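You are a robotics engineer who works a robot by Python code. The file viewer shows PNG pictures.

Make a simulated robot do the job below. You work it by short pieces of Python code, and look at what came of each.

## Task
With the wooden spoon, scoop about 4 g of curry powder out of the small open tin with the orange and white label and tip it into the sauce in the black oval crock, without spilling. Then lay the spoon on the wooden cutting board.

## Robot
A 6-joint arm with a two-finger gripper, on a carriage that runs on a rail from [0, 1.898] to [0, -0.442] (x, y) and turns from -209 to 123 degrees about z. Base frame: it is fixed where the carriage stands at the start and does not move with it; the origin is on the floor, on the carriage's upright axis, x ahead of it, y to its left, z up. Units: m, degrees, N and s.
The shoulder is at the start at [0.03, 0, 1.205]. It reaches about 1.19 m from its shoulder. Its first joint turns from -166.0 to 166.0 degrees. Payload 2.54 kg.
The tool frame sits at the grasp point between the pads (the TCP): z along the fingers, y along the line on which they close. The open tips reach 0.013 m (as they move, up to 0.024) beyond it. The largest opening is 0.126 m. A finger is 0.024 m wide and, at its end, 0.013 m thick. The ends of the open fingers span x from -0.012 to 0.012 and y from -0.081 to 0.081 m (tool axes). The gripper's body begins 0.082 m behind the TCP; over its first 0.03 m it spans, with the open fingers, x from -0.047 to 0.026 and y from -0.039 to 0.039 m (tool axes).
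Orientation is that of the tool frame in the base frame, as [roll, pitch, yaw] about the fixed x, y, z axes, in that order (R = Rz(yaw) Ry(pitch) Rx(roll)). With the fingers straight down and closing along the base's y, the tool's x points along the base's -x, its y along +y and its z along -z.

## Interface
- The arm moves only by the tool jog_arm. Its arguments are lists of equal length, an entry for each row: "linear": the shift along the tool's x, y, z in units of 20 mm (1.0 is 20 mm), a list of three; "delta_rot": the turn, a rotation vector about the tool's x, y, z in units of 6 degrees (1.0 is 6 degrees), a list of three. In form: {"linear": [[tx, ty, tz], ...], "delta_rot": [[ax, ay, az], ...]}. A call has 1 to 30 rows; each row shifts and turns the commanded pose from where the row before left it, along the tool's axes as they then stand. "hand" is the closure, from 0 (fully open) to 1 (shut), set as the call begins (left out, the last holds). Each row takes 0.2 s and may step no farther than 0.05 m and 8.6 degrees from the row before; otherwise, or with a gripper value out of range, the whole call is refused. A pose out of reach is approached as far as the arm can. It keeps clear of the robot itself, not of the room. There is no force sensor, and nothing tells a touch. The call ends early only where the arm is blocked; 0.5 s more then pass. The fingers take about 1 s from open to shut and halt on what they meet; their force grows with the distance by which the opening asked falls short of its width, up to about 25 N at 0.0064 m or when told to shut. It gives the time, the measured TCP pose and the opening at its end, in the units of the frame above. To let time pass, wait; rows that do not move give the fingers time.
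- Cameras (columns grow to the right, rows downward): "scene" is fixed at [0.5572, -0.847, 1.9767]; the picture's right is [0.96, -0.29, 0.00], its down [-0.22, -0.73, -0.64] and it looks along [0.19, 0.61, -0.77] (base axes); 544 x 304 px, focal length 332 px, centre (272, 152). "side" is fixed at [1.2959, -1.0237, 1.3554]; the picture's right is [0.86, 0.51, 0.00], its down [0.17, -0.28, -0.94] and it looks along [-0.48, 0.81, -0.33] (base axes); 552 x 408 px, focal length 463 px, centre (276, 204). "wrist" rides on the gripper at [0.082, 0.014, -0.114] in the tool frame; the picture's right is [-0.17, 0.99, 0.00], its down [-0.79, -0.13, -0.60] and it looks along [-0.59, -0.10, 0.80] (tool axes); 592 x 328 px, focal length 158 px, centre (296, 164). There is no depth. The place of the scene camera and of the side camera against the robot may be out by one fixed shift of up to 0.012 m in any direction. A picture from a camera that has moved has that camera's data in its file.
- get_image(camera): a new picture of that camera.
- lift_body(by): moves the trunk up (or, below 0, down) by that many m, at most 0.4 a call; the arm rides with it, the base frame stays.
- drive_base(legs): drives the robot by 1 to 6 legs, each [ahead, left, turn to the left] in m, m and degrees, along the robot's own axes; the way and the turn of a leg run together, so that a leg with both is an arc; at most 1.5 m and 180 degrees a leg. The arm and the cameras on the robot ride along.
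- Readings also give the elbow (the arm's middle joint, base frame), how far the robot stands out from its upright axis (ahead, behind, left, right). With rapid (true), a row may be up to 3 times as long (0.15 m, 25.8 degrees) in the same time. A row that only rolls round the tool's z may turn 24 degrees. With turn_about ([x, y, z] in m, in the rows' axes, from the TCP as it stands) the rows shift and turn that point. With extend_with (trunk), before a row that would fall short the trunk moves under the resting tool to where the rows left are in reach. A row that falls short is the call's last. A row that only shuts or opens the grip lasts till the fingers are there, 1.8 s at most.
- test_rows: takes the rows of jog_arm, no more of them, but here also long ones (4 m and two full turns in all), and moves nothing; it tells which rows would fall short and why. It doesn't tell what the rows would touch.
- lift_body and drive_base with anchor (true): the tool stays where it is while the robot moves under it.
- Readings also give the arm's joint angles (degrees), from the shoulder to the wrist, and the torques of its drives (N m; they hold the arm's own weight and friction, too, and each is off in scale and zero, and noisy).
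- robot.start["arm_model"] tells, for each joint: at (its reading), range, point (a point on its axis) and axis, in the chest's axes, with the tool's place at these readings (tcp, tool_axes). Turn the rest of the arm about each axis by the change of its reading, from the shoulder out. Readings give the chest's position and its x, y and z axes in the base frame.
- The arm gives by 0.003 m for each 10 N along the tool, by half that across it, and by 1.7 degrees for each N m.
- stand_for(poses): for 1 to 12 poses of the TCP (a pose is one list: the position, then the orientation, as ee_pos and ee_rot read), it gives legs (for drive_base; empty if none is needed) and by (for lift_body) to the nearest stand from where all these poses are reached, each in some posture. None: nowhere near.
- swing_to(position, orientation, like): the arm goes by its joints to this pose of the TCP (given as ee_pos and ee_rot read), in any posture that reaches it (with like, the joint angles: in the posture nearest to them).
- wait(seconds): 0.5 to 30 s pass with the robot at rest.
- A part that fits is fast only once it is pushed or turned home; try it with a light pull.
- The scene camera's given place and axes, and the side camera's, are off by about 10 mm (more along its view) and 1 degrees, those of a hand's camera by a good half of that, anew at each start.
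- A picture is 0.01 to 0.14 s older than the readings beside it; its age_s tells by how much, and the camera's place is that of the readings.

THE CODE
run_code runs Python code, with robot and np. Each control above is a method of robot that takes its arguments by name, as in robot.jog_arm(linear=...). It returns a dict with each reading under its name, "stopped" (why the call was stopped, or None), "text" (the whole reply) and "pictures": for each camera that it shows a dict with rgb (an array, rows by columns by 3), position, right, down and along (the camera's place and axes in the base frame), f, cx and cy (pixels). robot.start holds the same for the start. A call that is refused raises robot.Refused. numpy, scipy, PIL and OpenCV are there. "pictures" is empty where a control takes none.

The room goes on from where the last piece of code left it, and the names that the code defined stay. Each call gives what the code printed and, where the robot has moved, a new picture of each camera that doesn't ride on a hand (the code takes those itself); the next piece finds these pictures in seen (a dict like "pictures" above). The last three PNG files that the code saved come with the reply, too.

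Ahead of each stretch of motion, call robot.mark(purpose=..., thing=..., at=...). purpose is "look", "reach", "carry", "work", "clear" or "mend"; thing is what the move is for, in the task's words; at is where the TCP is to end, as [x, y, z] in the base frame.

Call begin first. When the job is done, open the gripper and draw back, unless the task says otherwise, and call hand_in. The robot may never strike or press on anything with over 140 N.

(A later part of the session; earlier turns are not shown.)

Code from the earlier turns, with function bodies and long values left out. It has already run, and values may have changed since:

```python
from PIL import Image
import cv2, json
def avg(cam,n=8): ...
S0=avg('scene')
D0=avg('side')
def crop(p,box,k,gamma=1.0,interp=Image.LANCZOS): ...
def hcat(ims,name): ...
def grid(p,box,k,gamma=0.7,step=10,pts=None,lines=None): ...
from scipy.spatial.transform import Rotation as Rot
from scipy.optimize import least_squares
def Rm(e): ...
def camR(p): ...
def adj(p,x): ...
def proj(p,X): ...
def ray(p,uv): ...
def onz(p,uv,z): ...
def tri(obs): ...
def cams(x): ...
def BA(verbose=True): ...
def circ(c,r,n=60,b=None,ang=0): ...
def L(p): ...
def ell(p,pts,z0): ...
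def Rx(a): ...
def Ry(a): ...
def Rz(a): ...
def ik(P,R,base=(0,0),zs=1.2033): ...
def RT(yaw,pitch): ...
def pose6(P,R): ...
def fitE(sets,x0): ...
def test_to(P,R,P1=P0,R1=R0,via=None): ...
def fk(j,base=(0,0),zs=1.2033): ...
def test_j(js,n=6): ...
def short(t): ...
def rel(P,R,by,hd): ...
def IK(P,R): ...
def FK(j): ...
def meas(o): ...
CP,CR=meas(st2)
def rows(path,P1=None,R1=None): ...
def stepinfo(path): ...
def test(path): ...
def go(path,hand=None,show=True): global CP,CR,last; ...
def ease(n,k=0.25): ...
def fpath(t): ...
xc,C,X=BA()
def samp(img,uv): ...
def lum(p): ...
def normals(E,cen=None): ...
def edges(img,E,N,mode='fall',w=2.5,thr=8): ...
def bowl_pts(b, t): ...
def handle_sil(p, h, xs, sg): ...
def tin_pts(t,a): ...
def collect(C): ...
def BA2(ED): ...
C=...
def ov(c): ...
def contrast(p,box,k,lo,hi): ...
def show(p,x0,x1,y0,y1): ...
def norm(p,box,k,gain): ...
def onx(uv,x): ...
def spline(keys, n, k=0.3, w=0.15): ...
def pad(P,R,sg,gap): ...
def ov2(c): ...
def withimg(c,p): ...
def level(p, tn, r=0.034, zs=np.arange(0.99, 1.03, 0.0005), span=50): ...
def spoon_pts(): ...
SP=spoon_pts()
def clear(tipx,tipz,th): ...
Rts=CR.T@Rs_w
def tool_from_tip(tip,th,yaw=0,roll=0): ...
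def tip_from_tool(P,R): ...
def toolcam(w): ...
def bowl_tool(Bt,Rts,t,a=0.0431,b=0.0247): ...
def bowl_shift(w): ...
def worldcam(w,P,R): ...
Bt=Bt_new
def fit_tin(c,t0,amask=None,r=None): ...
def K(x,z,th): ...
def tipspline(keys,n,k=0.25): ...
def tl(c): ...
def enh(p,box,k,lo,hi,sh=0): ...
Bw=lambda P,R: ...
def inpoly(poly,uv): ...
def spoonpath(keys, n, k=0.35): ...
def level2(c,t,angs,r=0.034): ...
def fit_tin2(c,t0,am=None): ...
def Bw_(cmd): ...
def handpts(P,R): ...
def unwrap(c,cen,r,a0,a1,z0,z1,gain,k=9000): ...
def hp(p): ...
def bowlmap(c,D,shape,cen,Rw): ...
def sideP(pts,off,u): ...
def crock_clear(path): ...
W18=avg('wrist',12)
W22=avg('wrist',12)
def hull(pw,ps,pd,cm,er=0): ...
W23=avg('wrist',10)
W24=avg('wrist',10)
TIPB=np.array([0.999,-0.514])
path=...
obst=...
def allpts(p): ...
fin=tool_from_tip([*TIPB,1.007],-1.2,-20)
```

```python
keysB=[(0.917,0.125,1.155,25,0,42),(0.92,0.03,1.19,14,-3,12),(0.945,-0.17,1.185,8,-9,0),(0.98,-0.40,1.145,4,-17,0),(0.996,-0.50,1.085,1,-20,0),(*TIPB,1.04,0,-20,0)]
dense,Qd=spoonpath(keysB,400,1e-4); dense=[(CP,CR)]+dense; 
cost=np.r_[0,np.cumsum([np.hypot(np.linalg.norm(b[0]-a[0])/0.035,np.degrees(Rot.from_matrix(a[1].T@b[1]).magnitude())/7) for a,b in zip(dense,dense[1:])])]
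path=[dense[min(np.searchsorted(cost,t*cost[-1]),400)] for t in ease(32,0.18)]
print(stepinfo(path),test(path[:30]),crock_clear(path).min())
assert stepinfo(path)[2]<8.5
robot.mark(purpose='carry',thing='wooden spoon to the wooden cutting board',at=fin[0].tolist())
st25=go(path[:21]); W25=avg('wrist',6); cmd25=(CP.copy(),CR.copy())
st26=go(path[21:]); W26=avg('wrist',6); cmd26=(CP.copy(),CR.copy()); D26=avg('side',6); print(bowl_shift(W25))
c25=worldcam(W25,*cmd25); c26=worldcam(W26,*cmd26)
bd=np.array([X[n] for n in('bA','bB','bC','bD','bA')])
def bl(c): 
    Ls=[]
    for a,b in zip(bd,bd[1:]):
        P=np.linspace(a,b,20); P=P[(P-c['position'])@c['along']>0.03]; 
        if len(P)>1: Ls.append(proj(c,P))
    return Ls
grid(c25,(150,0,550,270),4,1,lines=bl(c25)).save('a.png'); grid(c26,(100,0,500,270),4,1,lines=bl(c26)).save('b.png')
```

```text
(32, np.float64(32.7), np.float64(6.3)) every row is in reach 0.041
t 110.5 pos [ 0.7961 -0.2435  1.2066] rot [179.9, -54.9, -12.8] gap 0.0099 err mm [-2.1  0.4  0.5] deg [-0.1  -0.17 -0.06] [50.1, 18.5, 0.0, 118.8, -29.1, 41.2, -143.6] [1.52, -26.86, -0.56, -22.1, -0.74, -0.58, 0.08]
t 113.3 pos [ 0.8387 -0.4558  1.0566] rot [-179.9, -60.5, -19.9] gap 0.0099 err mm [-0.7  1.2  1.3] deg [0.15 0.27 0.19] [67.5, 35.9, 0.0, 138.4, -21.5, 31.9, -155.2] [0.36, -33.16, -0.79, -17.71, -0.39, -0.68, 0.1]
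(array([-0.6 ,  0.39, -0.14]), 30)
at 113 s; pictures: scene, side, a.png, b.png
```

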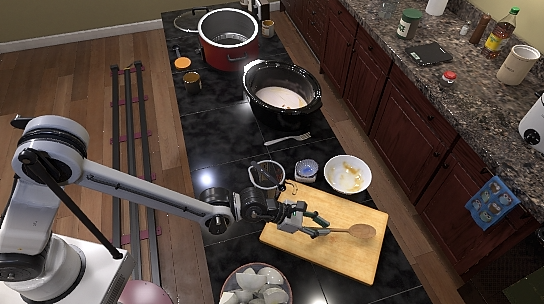

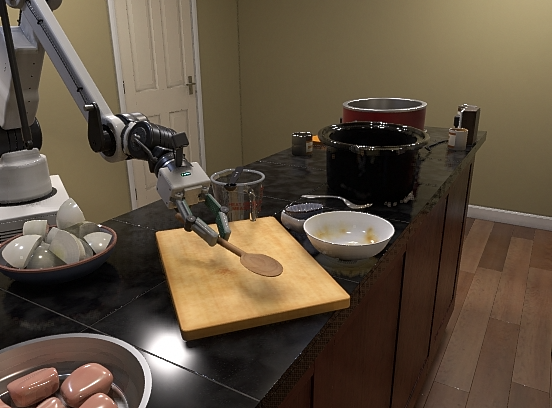

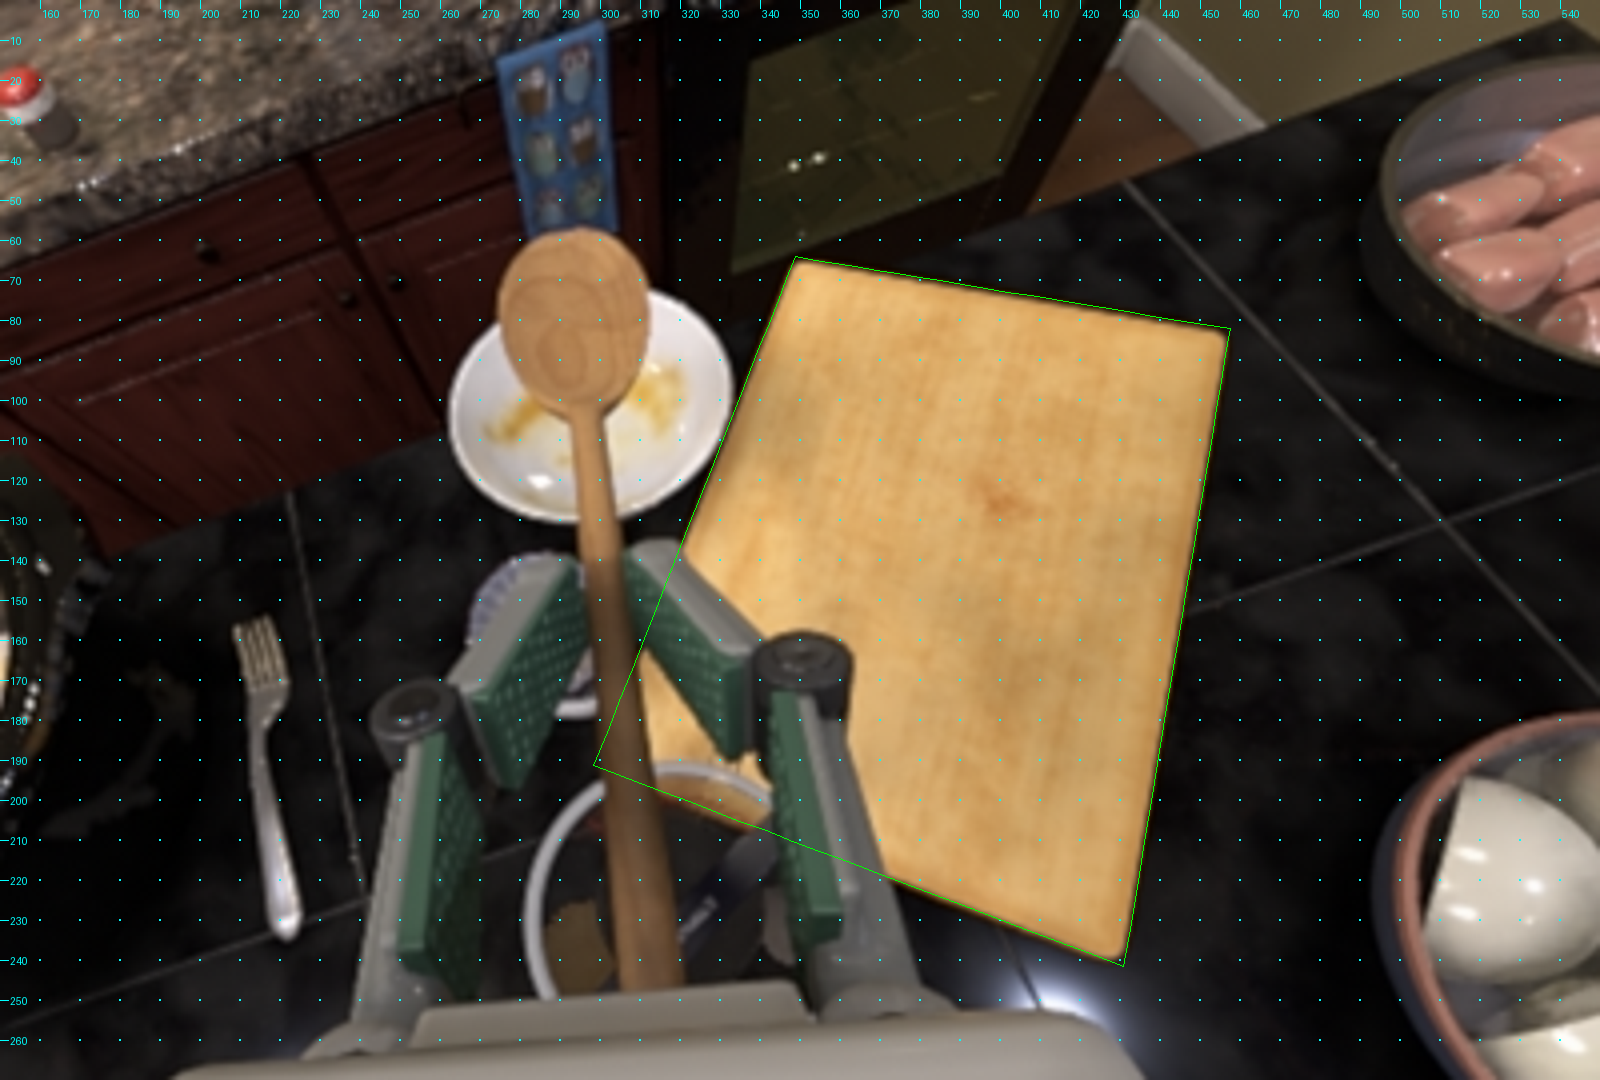

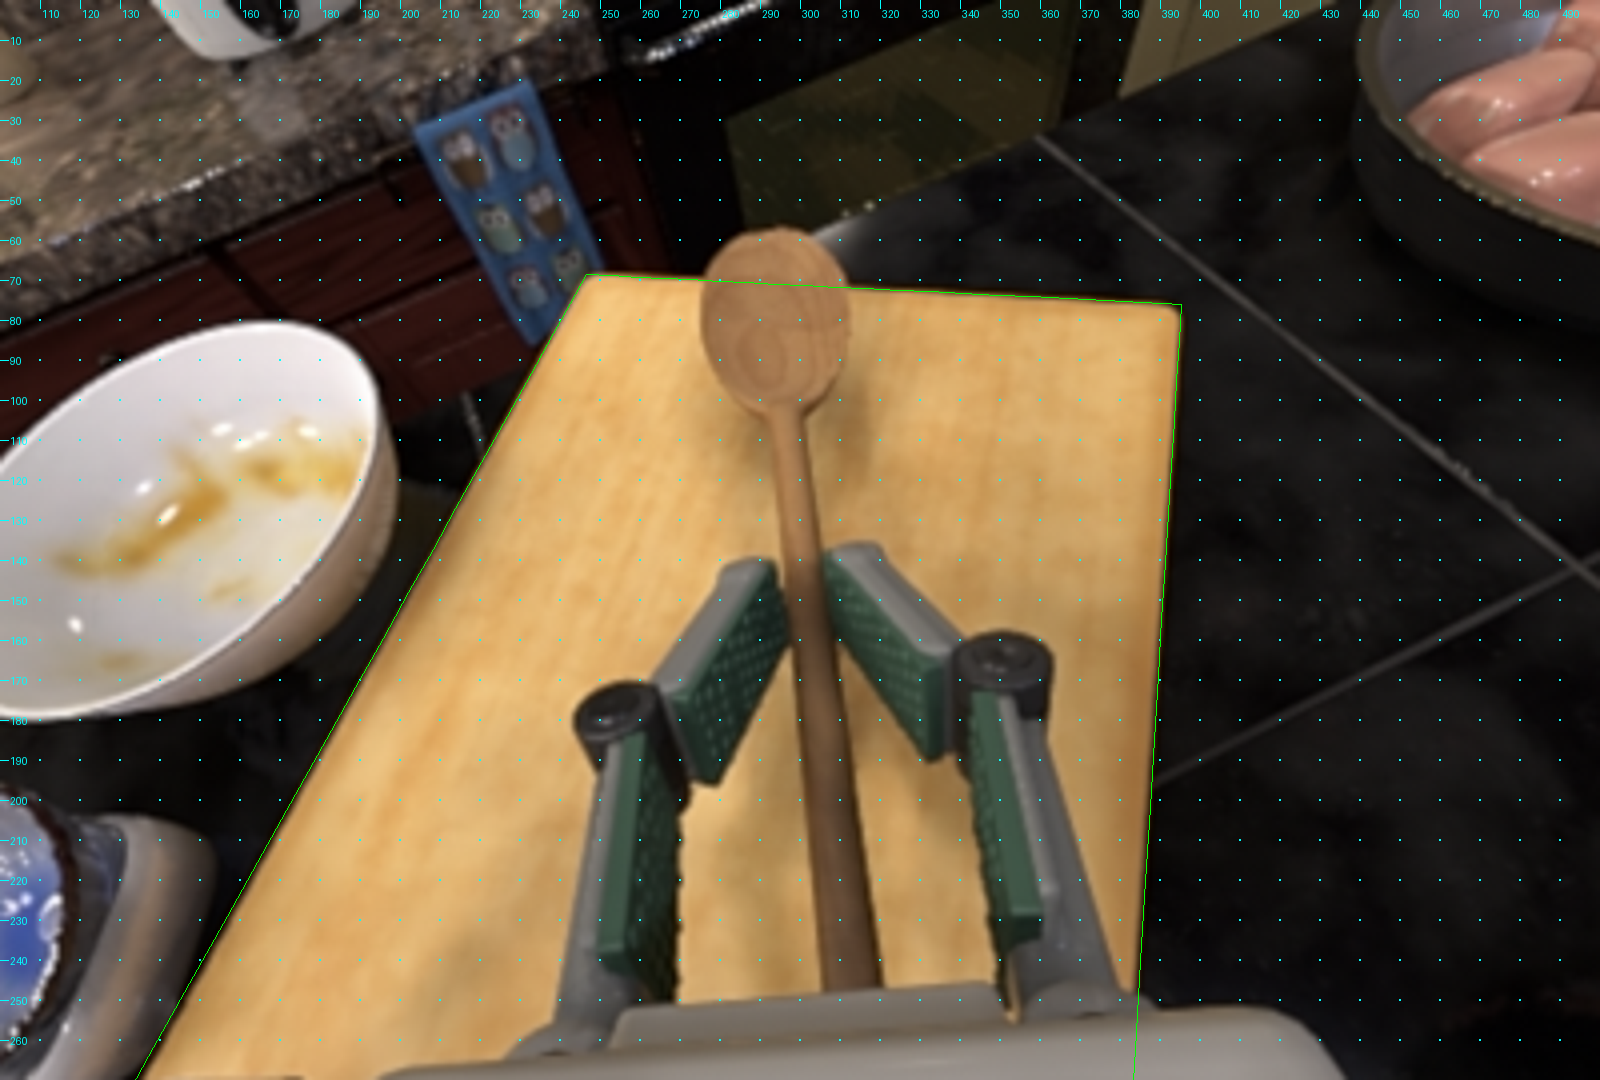

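```python
def rect(x):
    return np.array([[-1,-1],[-1,1],[1,1],[1,-1]])*x[3:5]/2@Rz(x[5])[:2,:2].T+x[:2]
def epts(x,i,ts):
    r=rect(x); a,b=r[i],r[(i+1)%4]; return np.c_[a+(b-a)*ts[:,None],np.full(len(ts),x[2])]
xb=np.array([0.8705,-0.432,0.995,0.363,0.252,-40.2]); ts=np.linspace(0.06,0.94,25)
for it in range(3):
    ED_=[]
    for c,es in((c25,(0,1,2,3)),(c26,(1,2,3)),(withimg('S',S0),(1,2)),(withimg('D',D0),(0,1,3))):
        cen=proj(c,[*xb[:2],xb[2]])
        for i in es:
            P=epts(xb,i,ts); E=proj(c,P); N=normals(E,cen); Q_,ok=edges(lum(c),E,N,thr=25); ok&=((P-c['position'])@c['along']>0.05)&(E[:,1]<245)&(E[:,1]>5)
            if c is c25: ok&=~((E[:,0]<375)&(E[:,1]>88))
            if c is c26: ok&=~((E[:,0]>272)&(E[:,0]<316))
            ED_.append((c,i,ts[ok],Q_[ok],N[ok]))
    o=least_squares(lambda x:np.concatenate([np.sum((proj(c,epts(x,i,t))-q)*n,1) for c,i,t,q,n in ED_ if len(t)]),xb,loss='soft_l1',f_scale=0.3,x_scale=[.001]*5+[.2]); xb=o.x
print(xb.round(4),np.std(o.fun))
def patch(c,z):
    u,v=np.meshgrid(np.linspace(0.0,0.16,80),np.linspace(-0.11,-0.05,30)); P=np.stack([u,v,0*u],-1)@Rz(xb[5]).T+[*xb[:2],z]
    I=samp(c['f32'][...,2]/c['f32'][...,0],proj(c,P)); return cv2.GaussianBlur(I,(0,0),1)-cv2.GaussianBlur(I,(0,0),5)
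for z in np.arange(0.989,1.003,0.002):
    a,b=patch(c25,z),patch(c26,z); print(round(z,3),round((a*b).sum()/np.sqrt((a*a).sum()*(b*b).sum()),3))
print(Bt,bowl_shift(W18))
```

```text
[  0.8708  -0.4323   0.994    0.3623   0.2515 -40.1945] 0.3401866739721574
0.989 0.142
0.991 0.159
0.993 0.174
0.995 0.187
0.997 0.194
0.999 0.193
1.001 0.183
[ 0.04811339 -0.00103443  0.11739853] (array([-0.09,  0.73, -0.07]), 40)
at 113 s; pictures: none, as the robot has not moved
```

```python
Pf=np.array([fin[0][0],fin[0][1],1.0185]); Rf=RT(-20,28)
path=spline([(Pf,Rf)],8,0.45); print(stepinfo(path),test(path))
robot.mark(purpose='carry',thing='wooden spoon onto the wooden cutting board',at=Pf.tolist())
st27=go(path); W27=avg('wrist',4); D27=avg('side',4)
robot.mark(purpose='clear',thing='wooden spoon',at=[0.74,-0.42,1.20])
st28=go([(Pf,Rf)]*3,hand=0.65); W28=avg('wrist',4); D28=avg('side',4)
hcat([crop(W27,(225,40,385,255),4),crop(W28,(225,40,385,255),4)],'a.png')
hcat([crop(D27,(150,170,310,310),4),crop(D28,(150,170,310,310),4)],'b.png')
```

```text
(8, np.float64(6.8), np.float64(0.2)) every row is in reach
t 115.3 pos [ 0.8389 -0.4562  1.0188] rot [-179.8, -62.0, -20.3] gap 0.0099 err mm [-0.2  0.7  0.3] deg [ 0.09 -0.03 -0.12] [67.4, 39.9, 0.0, 143.4, -22.7, 30.5, -154.0] [0.72, -33.62, -0.38, -16.91, -0.33, -0.65, 0.13]
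t 116.4 pos [ 0.8389 -0.4561  1.0188] rot [-179.8, -62.2, -20.1] gap 0.0431 err mm [-0.2  0.8  0.3] deg [ 0.02 -0.22  0.08] [67.4, 39.9, 0.0, 143.5, -22.8, 30.4, -153.9] [1.64, -34.33, -0.48, -17.19, -0.33, -0.62, 0.06]
at 116 s; pictures: scene, side, a.png, b.png
```

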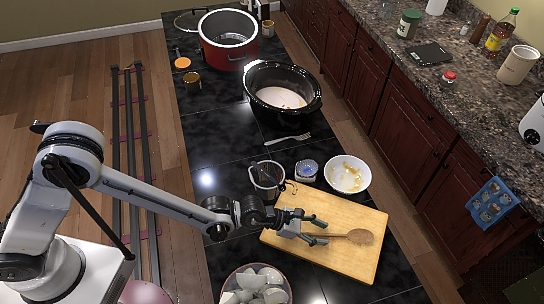

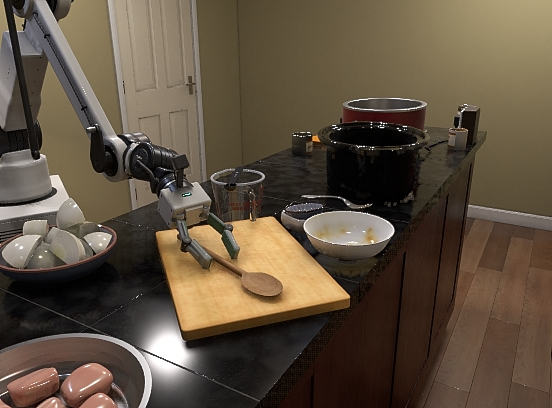

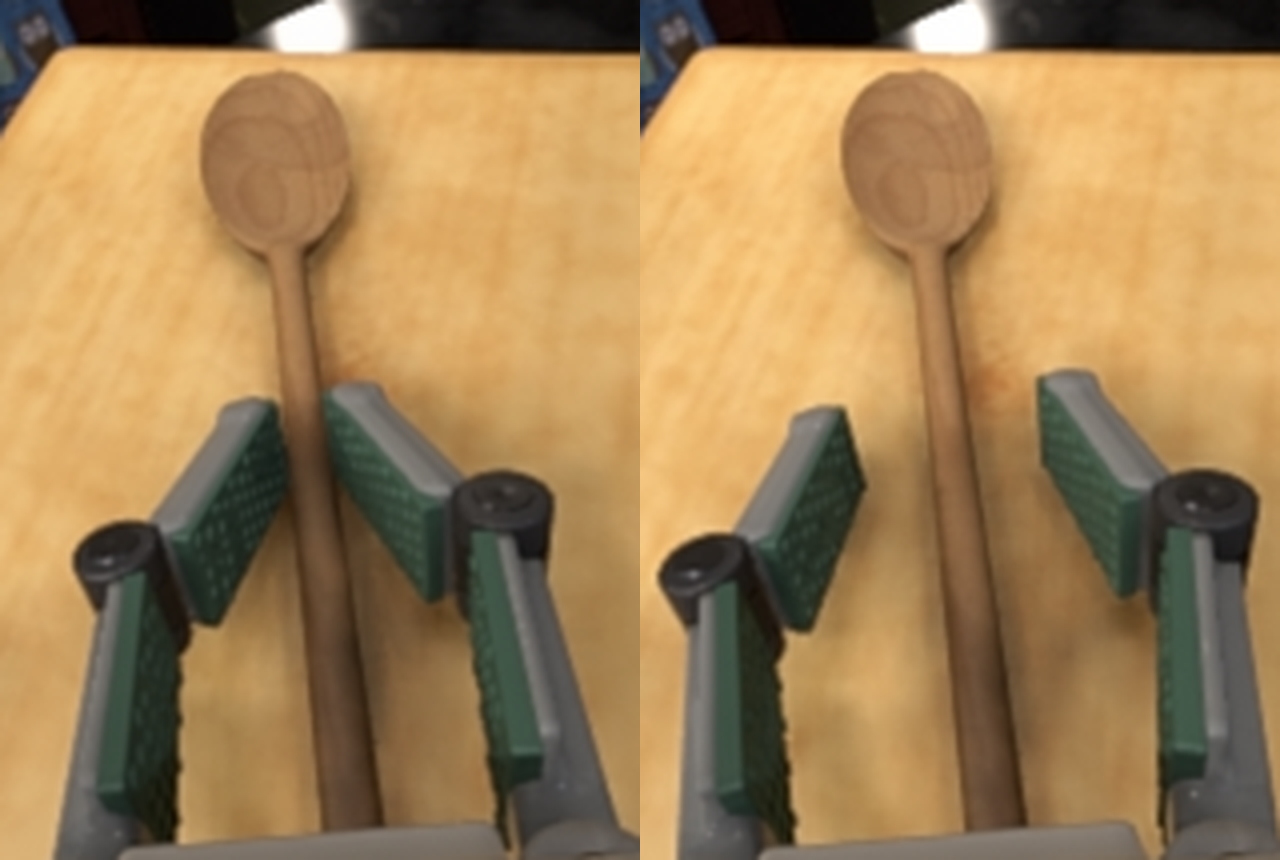

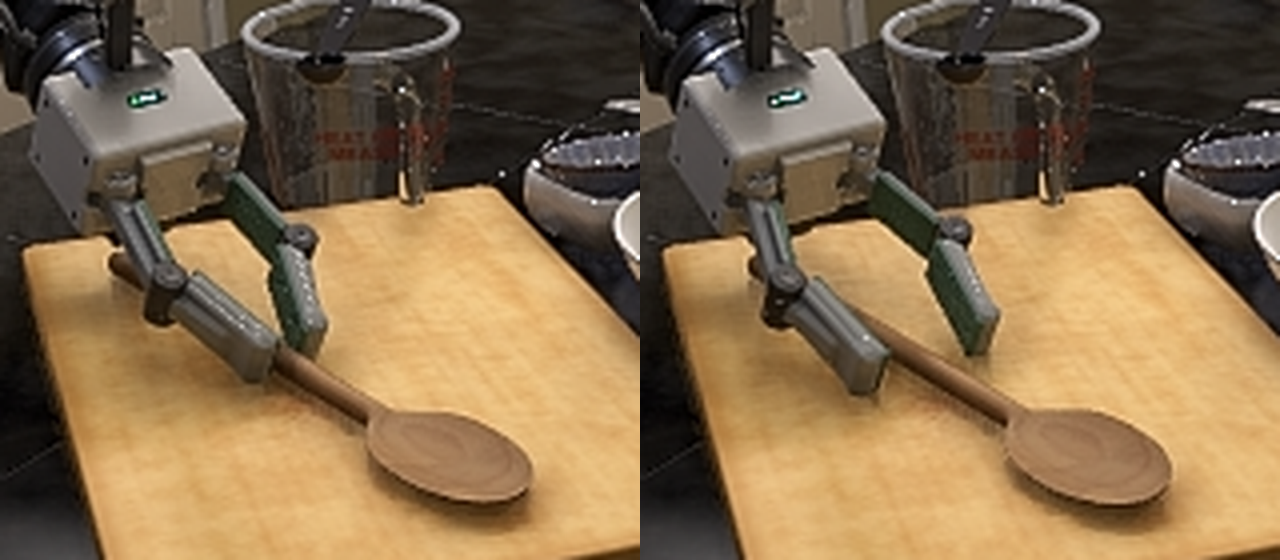

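```python
Pe=np.array([0.76,-0.435,1.22])
path=spline([(Pf+[-0.008,0.002,0.06],Rf),(Pe,RT(-20,33))],11,0.3); print(stepinfo(path),test(path))
robot.mark(purpose='clear',thing='wooden spoon',at=Pe.tolist())
st29=go(path,hand=0.0); SE=avg('scene',12); DE=avg('side',12); WE=avg('wrist',4)
hcat([crop(S0,(160,40,330,160),5,0.7),crop(SE,(160,40,330,160),5,0.7)],'a.png')
d=np.abs(SE['f32']*S0['f32'].mean()/SE['f32'].mean()-S0['f32']).max(2)
Image.fromarray(np.clip(d*4,0,255).astype(np.uint8)).resize((1360,760),Image.NEAREST).save('b.png')
hcat([crop(WE,(100,0,500,270),2),crop(DE,(130,150,400,350),3)],'c.png')
```

```text
(11, np.float64(25.4), np.float64(0.8)) every row is in reach
t 119.1 pos [ 0.7582 -0.4338  1.2202] rot [179.8, -57.0, -19.7] gap 0.1248 err mm [-1.8  1.2  0.2] deg [-0.1   0.04  0.13] [66.4, 13.2, 0.0, 119.7, -20.5, 35.4, -155.5] [0.95, -25.0, -0.64, -22.67, -0.48, -0.58, 0.13]
at 119 s; pictures: scene, side, a.png, b.png, c.png
```

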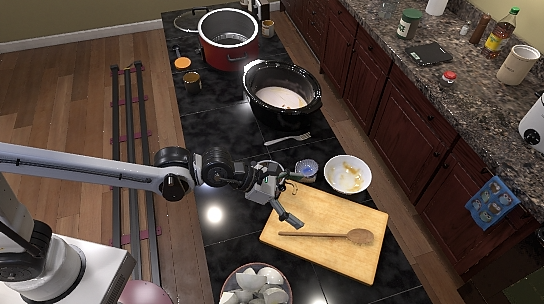

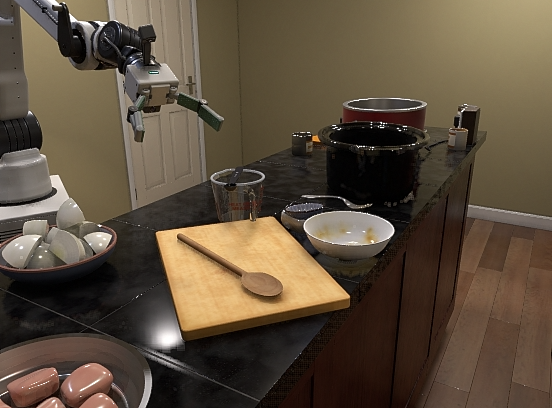

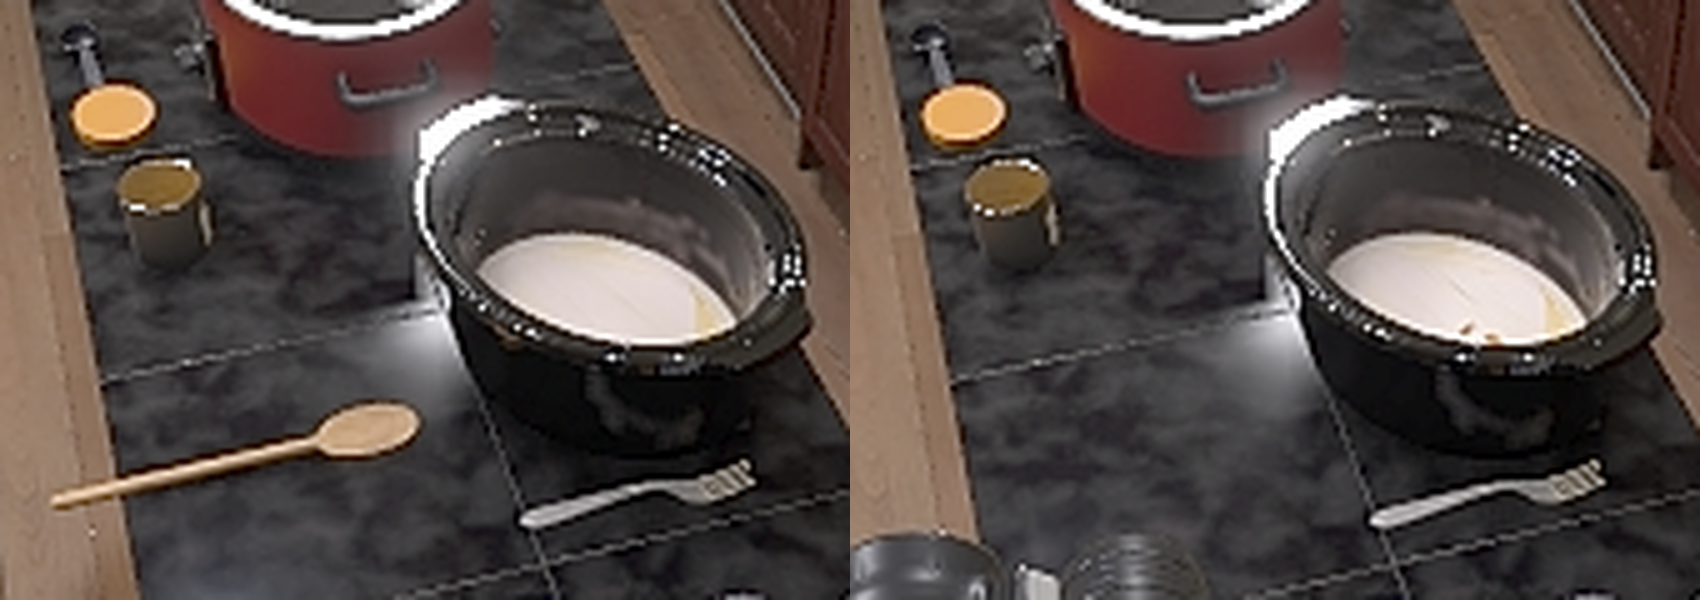

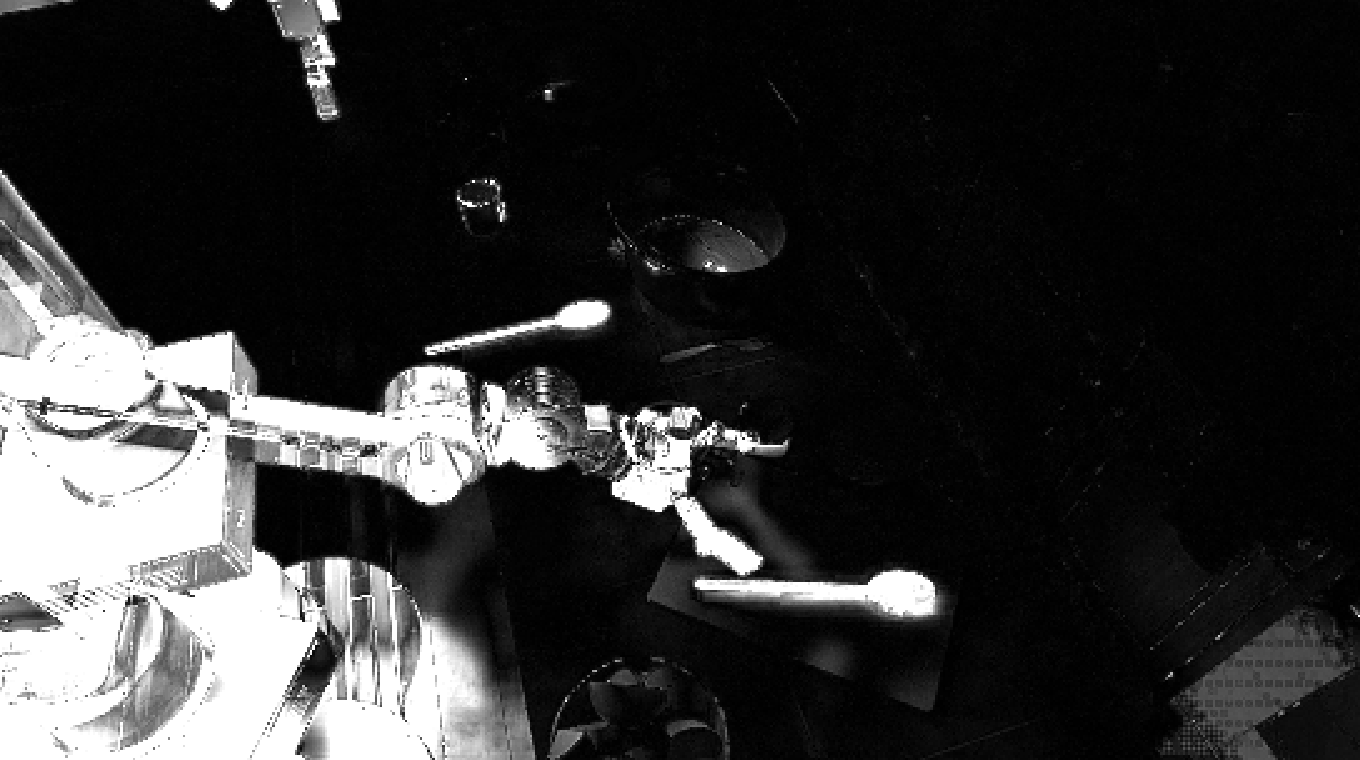

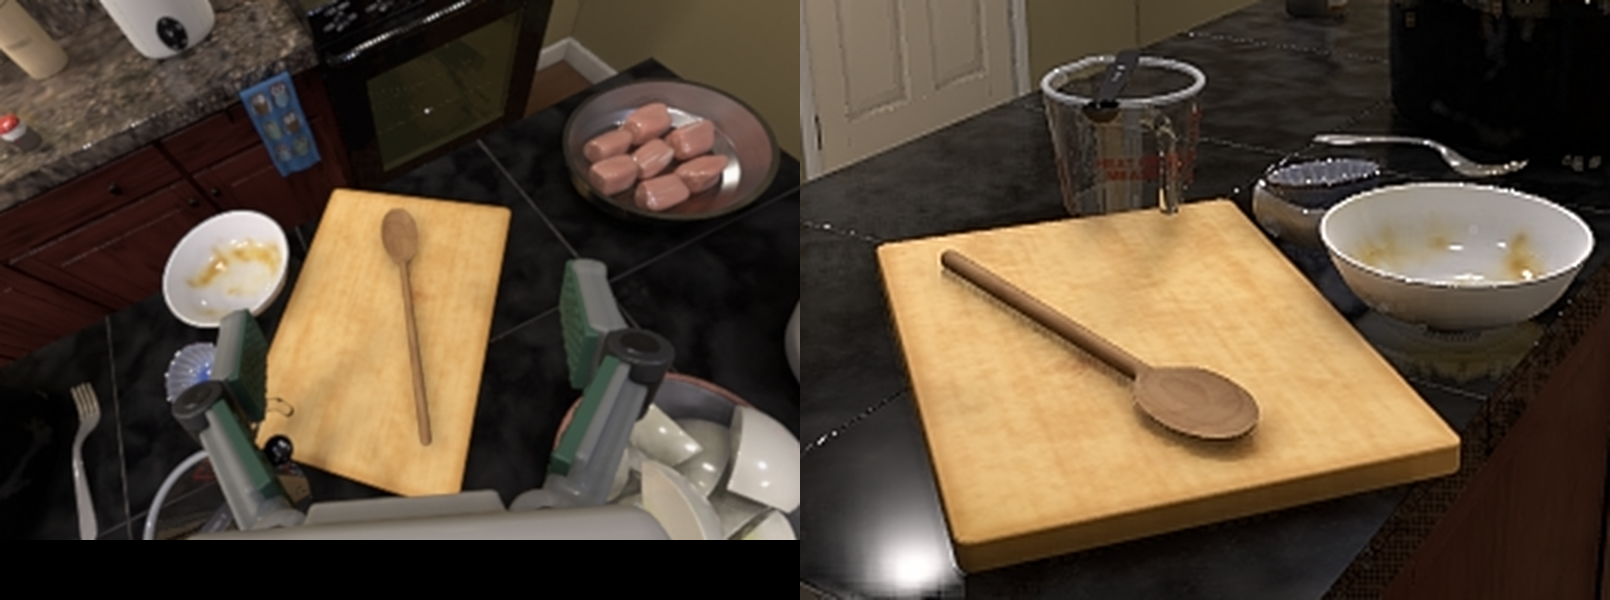

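Request:
hand_in()

```text
Handed in.
```

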